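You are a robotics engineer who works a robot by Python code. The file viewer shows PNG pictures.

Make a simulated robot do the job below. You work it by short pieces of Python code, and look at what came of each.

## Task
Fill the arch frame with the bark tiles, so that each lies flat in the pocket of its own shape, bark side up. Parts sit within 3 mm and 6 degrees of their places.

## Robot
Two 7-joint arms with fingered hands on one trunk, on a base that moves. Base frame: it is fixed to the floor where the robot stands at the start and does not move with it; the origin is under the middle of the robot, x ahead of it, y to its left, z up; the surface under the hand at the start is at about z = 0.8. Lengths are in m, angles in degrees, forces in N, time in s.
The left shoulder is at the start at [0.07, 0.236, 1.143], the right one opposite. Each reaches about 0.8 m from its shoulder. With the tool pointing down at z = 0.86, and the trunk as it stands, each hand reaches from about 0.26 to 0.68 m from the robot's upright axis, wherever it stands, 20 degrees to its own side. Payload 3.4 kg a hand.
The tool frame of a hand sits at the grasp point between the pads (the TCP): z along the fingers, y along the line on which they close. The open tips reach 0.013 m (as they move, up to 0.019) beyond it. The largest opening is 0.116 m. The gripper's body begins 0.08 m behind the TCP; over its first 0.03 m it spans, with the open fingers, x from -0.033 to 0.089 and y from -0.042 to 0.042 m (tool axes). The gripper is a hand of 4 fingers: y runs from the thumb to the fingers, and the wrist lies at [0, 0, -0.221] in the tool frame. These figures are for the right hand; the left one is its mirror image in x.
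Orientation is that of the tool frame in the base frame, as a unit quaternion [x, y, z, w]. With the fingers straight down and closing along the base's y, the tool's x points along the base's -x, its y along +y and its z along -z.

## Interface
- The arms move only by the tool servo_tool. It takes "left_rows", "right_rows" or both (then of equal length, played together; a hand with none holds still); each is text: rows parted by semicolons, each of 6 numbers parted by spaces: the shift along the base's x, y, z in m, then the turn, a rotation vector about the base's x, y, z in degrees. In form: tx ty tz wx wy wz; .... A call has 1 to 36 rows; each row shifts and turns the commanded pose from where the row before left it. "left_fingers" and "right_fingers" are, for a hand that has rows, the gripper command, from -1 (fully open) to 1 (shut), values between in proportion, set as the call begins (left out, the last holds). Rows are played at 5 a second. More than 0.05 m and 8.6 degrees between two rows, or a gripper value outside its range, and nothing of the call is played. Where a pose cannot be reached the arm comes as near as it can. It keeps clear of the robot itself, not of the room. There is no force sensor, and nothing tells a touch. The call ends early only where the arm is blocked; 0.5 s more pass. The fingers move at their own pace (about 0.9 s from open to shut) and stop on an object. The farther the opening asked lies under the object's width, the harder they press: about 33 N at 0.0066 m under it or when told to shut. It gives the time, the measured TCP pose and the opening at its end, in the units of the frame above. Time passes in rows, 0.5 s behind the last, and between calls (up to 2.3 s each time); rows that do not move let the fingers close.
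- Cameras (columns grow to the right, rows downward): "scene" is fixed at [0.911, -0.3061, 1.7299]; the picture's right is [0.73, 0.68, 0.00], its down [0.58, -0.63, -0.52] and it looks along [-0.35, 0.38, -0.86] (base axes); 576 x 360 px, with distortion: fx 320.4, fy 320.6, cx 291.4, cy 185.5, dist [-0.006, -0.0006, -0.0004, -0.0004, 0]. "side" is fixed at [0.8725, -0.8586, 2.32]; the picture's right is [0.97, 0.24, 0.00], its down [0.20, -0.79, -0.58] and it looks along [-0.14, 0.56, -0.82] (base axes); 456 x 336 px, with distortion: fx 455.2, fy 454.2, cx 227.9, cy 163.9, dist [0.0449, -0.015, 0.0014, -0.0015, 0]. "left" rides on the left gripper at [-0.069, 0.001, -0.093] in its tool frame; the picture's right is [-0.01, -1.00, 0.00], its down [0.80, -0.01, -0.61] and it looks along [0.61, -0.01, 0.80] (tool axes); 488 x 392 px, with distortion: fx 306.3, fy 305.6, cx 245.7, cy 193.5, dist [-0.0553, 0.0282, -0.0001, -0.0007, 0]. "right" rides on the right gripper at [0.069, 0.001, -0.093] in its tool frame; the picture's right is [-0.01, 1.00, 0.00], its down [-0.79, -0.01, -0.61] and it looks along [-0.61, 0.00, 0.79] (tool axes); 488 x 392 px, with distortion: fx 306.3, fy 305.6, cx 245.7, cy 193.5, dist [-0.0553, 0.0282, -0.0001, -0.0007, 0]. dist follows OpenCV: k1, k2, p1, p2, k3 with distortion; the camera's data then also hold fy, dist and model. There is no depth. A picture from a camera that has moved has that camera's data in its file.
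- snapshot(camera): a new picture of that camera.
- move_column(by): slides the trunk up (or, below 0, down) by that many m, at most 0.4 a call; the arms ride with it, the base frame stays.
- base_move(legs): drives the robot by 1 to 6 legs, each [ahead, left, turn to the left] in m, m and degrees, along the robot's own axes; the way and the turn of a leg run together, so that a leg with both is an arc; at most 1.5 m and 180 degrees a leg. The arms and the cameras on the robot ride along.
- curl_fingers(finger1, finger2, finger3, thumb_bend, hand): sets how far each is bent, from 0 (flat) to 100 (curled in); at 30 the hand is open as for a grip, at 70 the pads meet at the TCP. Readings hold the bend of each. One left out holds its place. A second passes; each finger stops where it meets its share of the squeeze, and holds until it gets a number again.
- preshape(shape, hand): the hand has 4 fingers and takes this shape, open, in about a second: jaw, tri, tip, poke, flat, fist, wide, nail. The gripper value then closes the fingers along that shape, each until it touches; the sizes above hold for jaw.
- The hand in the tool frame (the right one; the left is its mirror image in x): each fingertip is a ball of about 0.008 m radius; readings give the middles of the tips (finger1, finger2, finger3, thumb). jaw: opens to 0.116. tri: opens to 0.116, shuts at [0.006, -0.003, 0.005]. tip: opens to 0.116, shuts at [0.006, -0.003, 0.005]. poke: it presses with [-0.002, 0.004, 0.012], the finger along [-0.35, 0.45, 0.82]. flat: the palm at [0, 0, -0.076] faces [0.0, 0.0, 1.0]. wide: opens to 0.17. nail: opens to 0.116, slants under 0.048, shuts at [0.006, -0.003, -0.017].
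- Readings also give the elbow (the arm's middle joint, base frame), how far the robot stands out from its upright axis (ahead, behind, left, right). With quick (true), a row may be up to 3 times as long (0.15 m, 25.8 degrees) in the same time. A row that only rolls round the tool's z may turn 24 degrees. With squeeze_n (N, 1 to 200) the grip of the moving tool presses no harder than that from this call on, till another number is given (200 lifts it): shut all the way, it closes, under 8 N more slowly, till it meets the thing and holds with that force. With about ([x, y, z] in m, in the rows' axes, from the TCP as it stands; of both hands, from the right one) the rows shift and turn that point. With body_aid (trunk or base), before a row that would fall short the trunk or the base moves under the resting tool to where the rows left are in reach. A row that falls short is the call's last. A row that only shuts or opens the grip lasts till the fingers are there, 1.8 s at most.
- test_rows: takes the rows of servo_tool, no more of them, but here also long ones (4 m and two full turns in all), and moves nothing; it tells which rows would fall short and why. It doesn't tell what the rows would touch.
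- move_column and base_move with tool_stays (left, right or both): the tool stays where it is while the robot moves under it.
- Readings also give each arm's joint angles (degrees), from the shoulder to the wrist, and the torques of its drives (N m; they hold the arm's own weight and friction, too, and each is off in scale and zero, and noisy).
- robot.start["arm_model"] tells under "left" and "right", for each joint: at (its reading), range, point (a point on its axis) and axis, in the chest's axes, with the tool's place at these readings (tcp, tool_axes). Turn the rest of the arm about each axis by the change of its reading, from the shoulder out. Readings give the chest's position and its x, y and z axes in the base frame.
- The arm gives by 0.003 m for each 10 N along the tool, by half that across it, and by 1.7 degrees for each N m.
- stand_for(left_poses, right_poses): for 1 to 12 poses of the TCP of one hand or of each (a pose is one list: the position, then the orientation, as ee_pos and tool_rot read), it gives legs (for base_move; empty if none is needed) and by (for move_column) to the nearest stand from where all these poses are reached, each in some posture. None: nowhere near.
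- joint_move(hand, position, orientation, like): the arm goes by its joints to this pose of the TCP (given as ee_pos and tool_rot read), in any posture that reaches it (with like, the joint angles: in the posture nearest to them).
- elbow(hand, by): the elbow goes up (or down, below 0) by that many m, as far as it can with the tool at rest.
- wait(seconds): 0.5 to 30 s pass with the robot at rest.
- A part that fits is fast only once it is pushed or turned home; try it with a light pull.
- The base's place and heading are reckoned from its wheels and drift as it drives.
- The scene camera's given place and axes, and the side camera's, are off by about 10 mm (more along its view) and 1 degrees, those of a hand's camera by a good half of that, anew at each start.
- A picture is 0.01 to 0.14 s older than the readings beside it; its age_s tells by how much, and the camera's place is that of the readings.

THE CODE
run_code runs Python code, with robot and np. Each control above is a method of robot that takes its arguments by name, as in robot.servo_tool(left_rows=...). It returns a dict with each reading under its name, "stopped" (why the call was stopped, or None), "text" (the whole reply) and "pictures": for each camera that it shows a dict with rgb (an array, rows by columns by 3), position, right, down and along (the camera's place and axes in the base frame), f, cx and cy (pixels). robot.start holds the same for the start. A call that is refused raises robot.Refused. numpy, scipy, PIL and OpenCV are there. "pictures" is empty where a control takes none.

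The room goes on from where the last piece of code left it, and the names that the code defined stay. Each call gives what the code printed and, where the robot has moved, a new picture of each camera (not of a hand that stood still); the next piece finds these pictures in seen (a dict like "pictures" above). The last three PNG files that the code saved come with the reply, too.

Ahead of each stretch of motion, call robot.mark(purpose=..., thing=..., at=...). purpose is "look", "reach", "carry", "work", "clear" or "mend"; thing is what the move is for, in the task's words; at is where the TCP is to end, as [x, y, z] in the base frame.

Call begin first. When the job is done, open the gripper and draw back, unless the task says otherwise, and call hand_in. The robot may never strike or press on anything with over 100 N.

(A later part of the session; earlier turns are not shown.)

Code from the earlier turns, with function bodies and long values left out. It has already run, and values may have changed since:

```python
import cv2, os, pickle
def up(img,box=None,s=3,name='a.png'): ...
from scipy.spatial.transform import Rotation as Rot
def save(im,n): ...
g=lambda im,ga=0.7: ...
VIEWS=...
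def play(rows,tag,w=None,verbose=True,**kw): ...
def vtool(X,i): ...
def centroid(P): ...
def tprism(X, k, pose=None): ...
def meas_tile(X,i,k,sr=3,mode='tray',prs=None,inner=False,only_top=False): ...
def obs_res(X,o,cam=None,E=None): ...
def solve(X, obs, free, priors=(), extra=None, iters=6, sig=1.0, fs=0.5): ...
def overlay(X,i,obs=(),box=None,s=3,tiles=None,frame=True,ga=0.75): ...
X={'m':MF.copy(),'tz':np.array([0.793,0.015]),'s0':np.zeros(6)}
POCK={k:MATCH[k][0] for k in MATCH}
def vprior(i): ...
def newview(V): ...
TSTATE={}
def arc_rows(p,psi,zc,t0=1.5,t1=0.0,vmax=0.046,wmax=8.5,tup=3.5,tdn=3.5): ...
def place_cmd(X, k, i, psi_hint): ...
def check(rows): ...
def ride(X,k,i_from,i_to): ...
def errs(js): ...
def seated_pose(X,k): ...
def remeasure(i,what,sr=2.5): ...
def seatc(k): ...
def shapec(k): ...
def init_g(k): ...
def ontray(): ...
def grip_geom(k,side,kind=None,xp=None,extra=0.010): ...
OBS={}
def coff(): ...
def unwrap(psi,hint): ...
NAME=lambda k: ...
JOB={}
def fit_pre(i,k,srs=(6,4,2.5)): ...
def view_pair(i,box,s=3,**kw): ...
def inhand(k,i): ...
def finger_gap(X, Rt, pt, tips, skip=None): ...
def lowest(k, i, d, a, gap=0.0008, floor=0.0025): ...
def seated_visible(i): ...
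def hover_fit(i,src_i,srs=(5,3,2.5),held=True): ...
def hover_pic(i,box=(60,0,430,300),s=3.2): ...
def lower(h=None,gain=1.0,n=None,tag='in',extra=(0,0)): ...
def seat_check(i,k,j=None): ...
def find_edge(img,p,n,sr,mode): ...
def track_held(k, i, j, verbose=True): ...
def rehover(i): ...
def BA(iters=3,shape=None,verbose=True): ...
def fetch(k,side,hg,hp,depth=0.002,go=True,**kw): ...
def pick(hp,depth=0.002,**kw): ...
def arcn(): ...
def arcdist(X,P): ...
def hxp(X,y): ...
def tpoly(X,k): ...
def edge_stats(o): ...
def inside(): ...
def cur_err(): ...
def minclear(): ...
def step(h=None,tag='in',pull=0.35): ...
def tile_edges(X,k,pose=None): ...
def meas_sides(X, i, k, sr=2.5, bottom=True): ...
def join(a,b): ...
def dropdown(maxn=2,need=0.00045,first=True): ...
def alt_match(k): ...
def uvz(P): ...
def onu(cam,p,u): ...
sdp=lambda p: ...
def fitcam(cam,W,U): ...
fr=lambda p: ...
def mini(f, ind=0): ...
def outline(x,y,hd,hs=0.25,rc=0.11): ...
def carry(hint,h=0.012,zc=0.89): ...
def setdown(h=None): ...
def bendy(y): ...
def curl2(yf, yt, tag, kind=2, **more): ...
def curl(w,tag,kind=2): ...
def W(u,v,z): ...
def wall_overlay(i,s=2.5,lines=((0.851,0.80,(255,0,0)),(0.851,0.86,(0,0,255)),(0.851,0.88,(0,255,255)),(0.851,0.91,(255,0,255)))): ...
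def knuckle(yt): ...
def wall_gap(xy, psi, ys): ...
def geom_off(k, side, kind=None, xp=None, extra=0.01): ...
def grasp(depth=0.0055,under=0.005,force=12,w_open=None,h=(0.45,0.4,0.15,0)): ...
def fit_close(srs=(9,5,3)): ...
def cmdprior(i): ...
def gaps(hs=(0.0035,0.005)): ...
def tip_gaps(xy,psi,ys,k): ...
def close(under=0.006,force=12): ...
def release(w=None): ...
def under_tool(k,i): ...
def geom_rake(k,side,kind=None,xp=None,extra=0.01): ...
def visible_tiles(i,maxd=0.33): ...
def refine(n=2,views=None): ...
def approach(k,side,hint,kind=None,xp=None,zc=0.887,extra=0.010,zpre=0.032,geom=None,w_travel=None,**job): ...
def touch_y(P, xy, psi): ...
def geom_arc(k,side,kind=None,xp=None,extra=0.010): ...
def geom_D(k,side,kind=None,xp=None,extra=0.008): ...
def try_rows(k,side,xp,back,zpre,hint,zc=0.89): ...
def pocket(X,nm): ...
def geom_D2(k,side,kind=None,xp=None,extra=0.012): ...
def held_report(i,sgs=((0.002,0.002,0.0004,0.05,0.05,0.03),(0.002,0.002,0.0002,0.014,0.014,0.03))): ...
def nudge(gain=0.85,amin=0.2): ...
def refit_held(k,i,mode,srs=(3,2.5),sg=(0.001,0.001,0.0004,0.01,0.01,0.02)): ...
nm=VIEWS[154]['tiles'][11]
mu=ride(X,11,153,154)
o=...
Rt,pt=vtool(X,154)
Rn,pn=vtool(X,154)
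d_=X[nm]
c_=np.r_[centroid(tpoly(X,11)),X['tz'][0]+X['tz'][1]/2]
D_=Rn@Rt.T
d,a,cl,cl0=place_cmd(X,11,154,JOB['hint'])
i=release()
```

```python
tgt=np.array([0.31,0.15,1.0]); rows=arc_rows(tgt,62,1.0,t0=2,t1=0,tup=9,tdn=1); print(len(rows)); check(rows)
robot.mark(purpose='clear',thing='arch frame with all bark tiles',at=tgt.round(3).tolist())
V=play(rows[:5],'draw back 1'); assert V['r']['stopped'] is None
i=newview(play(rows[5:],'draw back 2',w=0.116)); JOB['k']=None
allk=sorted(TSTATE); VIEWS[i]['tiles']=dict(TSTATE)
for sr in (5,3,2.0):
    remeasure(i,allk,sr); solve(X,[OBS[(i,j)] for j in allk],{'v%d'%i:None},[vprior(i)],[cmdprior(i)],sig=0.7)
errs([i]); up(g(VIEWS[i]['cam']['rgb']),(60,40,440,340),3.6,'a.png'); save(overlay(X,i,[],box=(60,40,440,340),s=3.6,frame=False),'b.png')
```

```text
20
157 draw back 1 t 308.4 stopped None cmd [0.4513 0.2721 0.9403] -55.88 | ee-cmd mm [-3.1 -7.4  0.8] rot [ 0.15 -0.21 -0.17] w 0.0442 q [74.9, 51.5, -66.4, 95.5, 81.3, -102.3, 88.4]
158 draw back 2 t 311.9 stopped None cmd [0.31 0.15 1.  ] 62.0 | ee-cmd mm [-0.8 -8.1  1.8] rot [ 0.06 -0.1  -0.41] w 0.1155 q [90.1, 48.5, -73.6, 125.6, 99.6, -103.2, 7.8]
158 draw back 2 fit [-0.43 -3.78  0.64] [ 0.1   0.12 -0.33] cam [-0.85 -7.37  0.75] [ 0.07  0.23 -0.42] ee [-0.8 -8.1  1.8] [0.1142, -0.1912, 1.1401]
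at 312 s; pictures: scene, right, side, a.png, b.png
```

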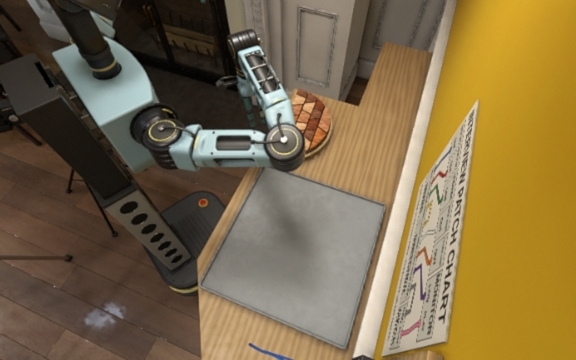

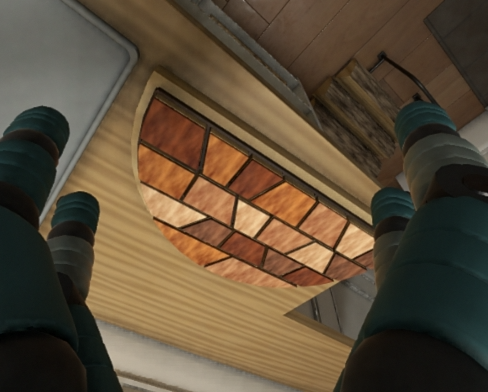

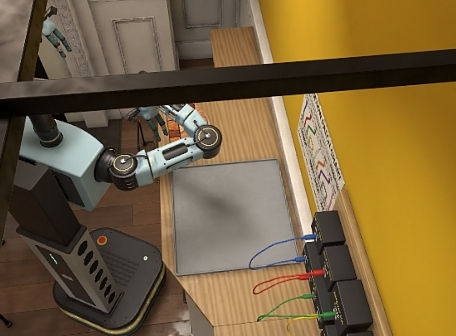

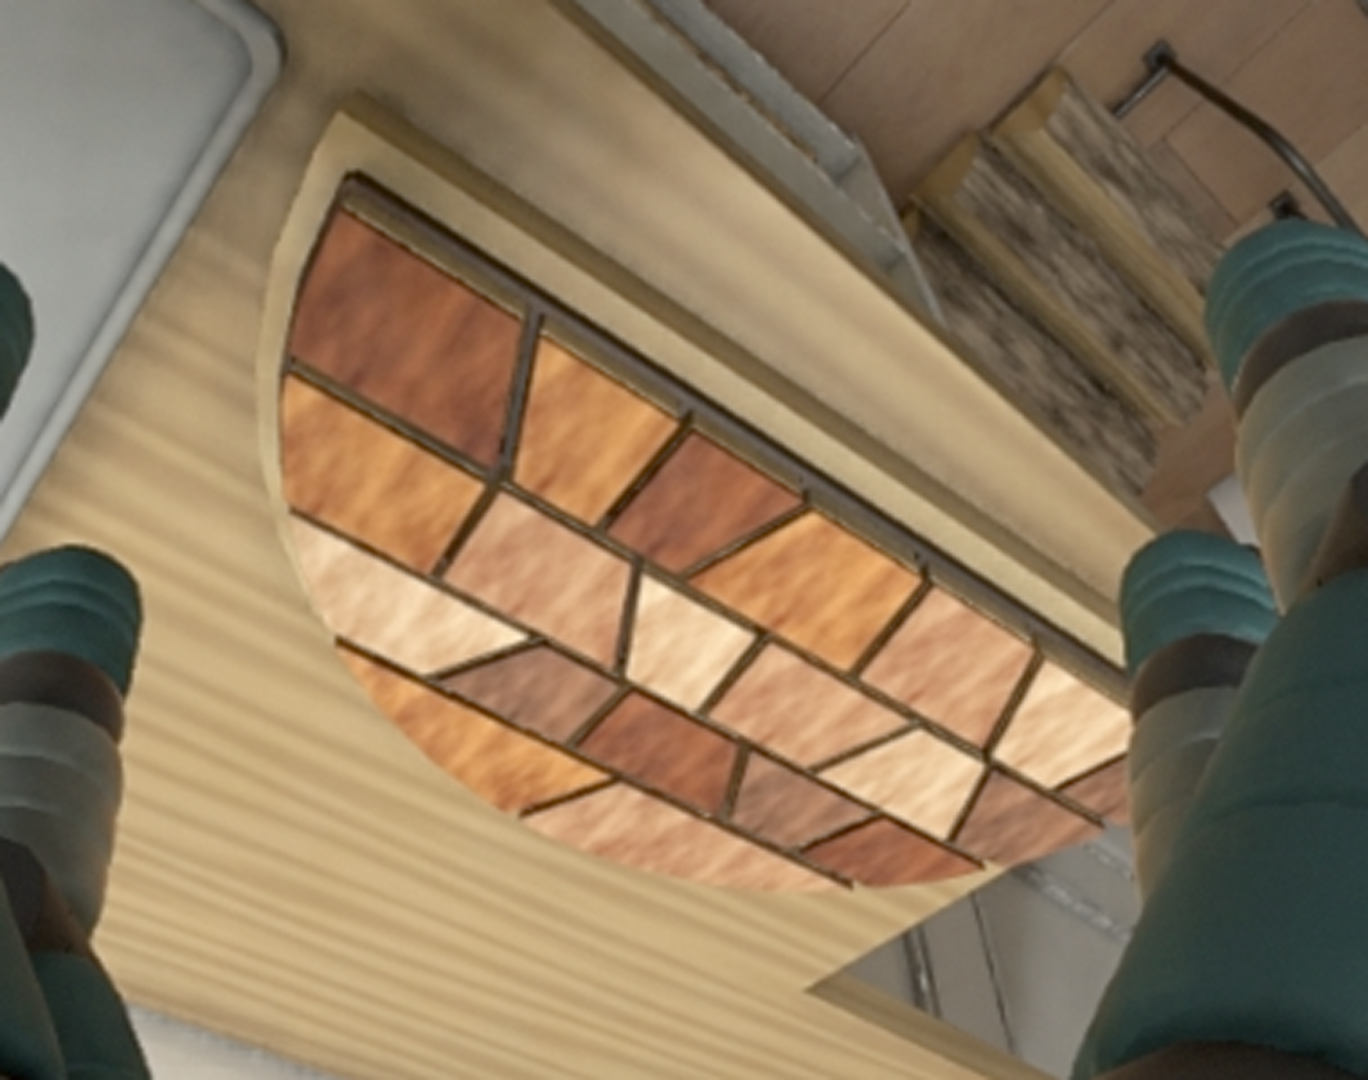

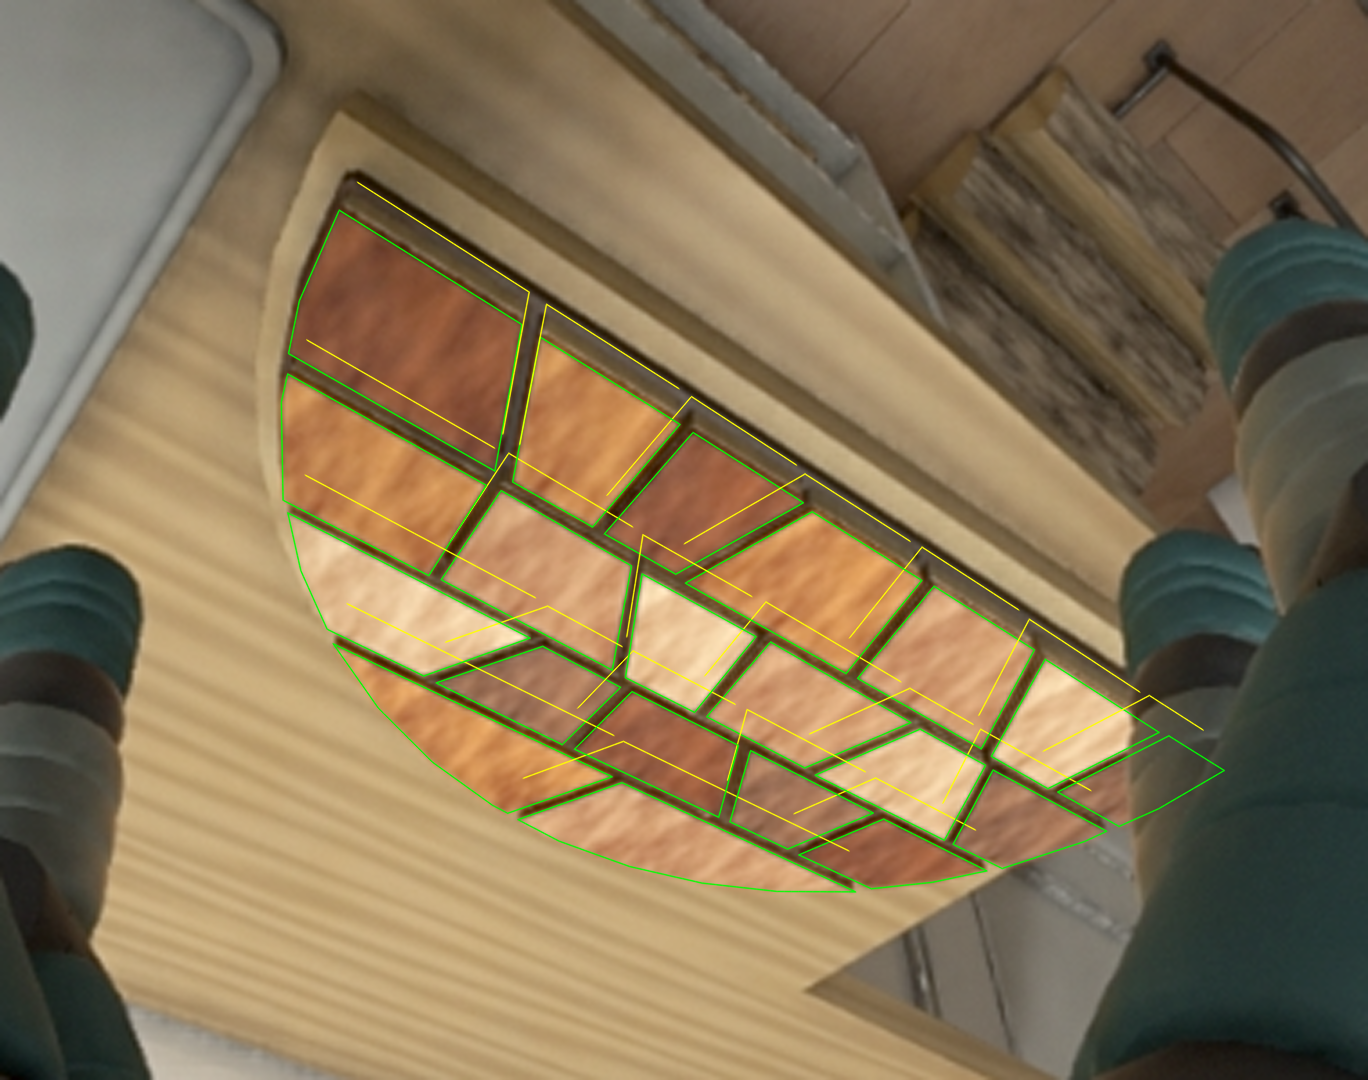

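```python
out={}
for k in allk:
    dq=X['q%d'%k]-seated_pose(X,k); o=OBS.get((i,k))
    out[POCK[k]]=(round(float(np.linalg.norm(dq[:2]))*1e3,1),round(float((np.degrees(dq[5])+180)%360-180),1),None if o is None else round(float(np.median(np.abs(obs_res(X,o)))),2))
print('offset mm, turn deg, px residual as flat:',dict(sorted(out.items())))
s0=robot.start['pictures']; 
save(np.hstack([cv2.resize(g(p['rgb']),None,fx=1.8,fy=1.8,interpolation=cv2.INTER_CUBIC) for p in (s0['side'],seen['side'])]),'a.png')
save(np.hstack([cv2.resize(g(p['rgb']),None,fx=1.5,fy=1.5,interpolation=cv2.INTER_CUBIC) for p in (s0['scene'],seen['scene'])]),'b.png')
```

```text
offset mm, turn deg, px residual as flat: {'A1': (0.6, 0.4, 0.37), 'A2': (0.5, -0.1, 0.18), 'A3': (0.6, 0.1, 0.16), 'A4': (0.7, 0.3, 0.1), 'A5': (0.5, -0.0, 0.14), 'A6': (0.4, 0.3, 0.09), 'A7': (0.8, 0.0, 0.17), 'B1': (0.2, 1.0, 0.32), 'B2': (0.8, 0.3, 0.13), 'B3': (0.4, -0.4, 0.19), 'B4': (0.4, 0.7, 0.11), 'B5': (0.1, -0.6, 0.09), 'B6': (0.7, 0.1, 0.08), 'C1': (0.4, 0.2, 0.16), 'C2': (0.9, 0.0, 0.27), 'C3': (0.5, 0.2, 0.22), 'C4': (0.4, -0.8, 0.11), 'C5': (0.6, -0.1, 0.15), 'D1': (0.2, 0.0, 0.17), 'D2': (0.4, -0.2, 0.08)}
at 312 s; pictures: a.png, b.png
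```

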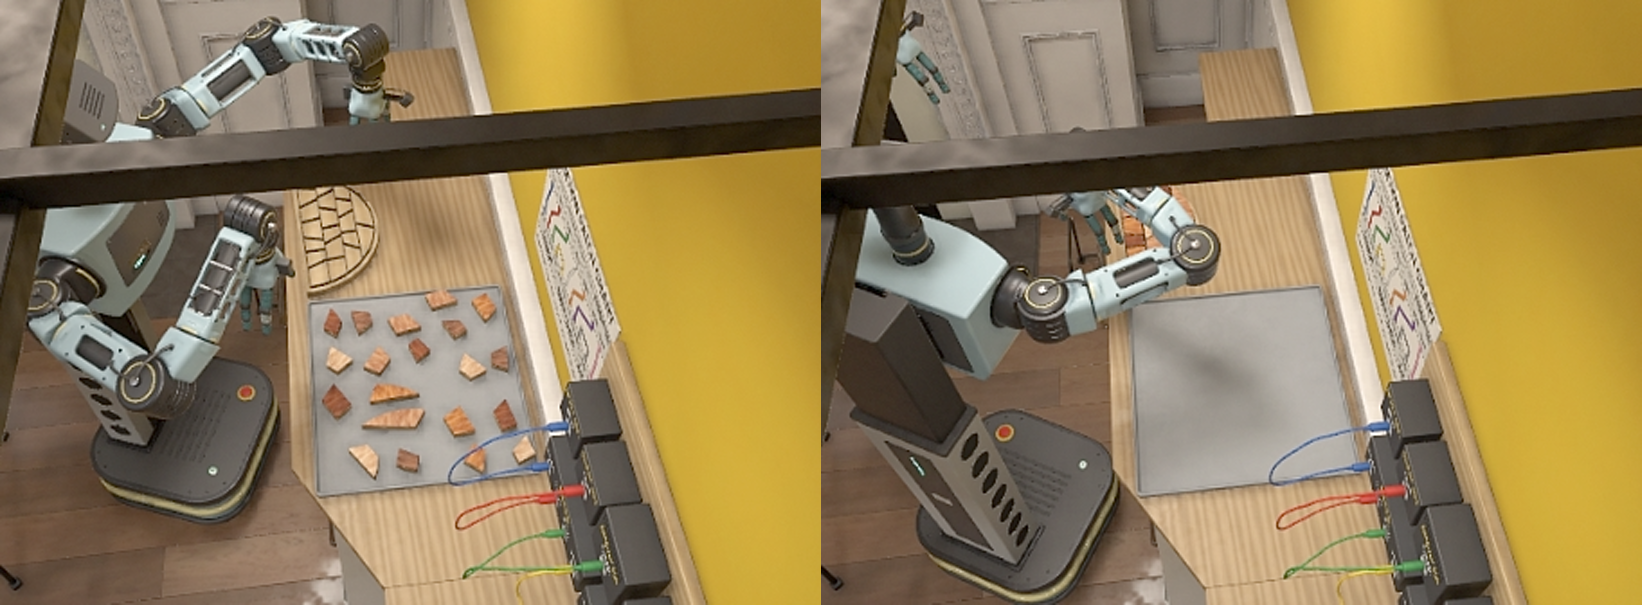

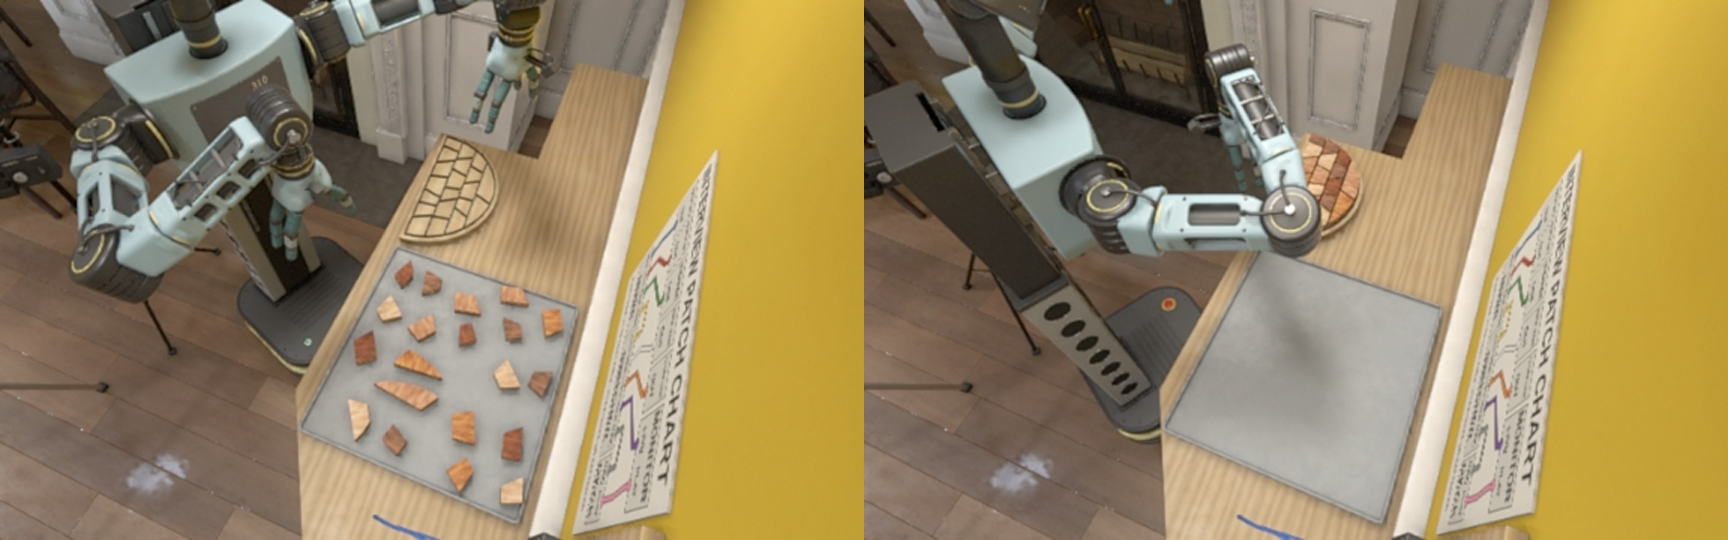

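Request:
hand_in()

```text
Handed in.
```

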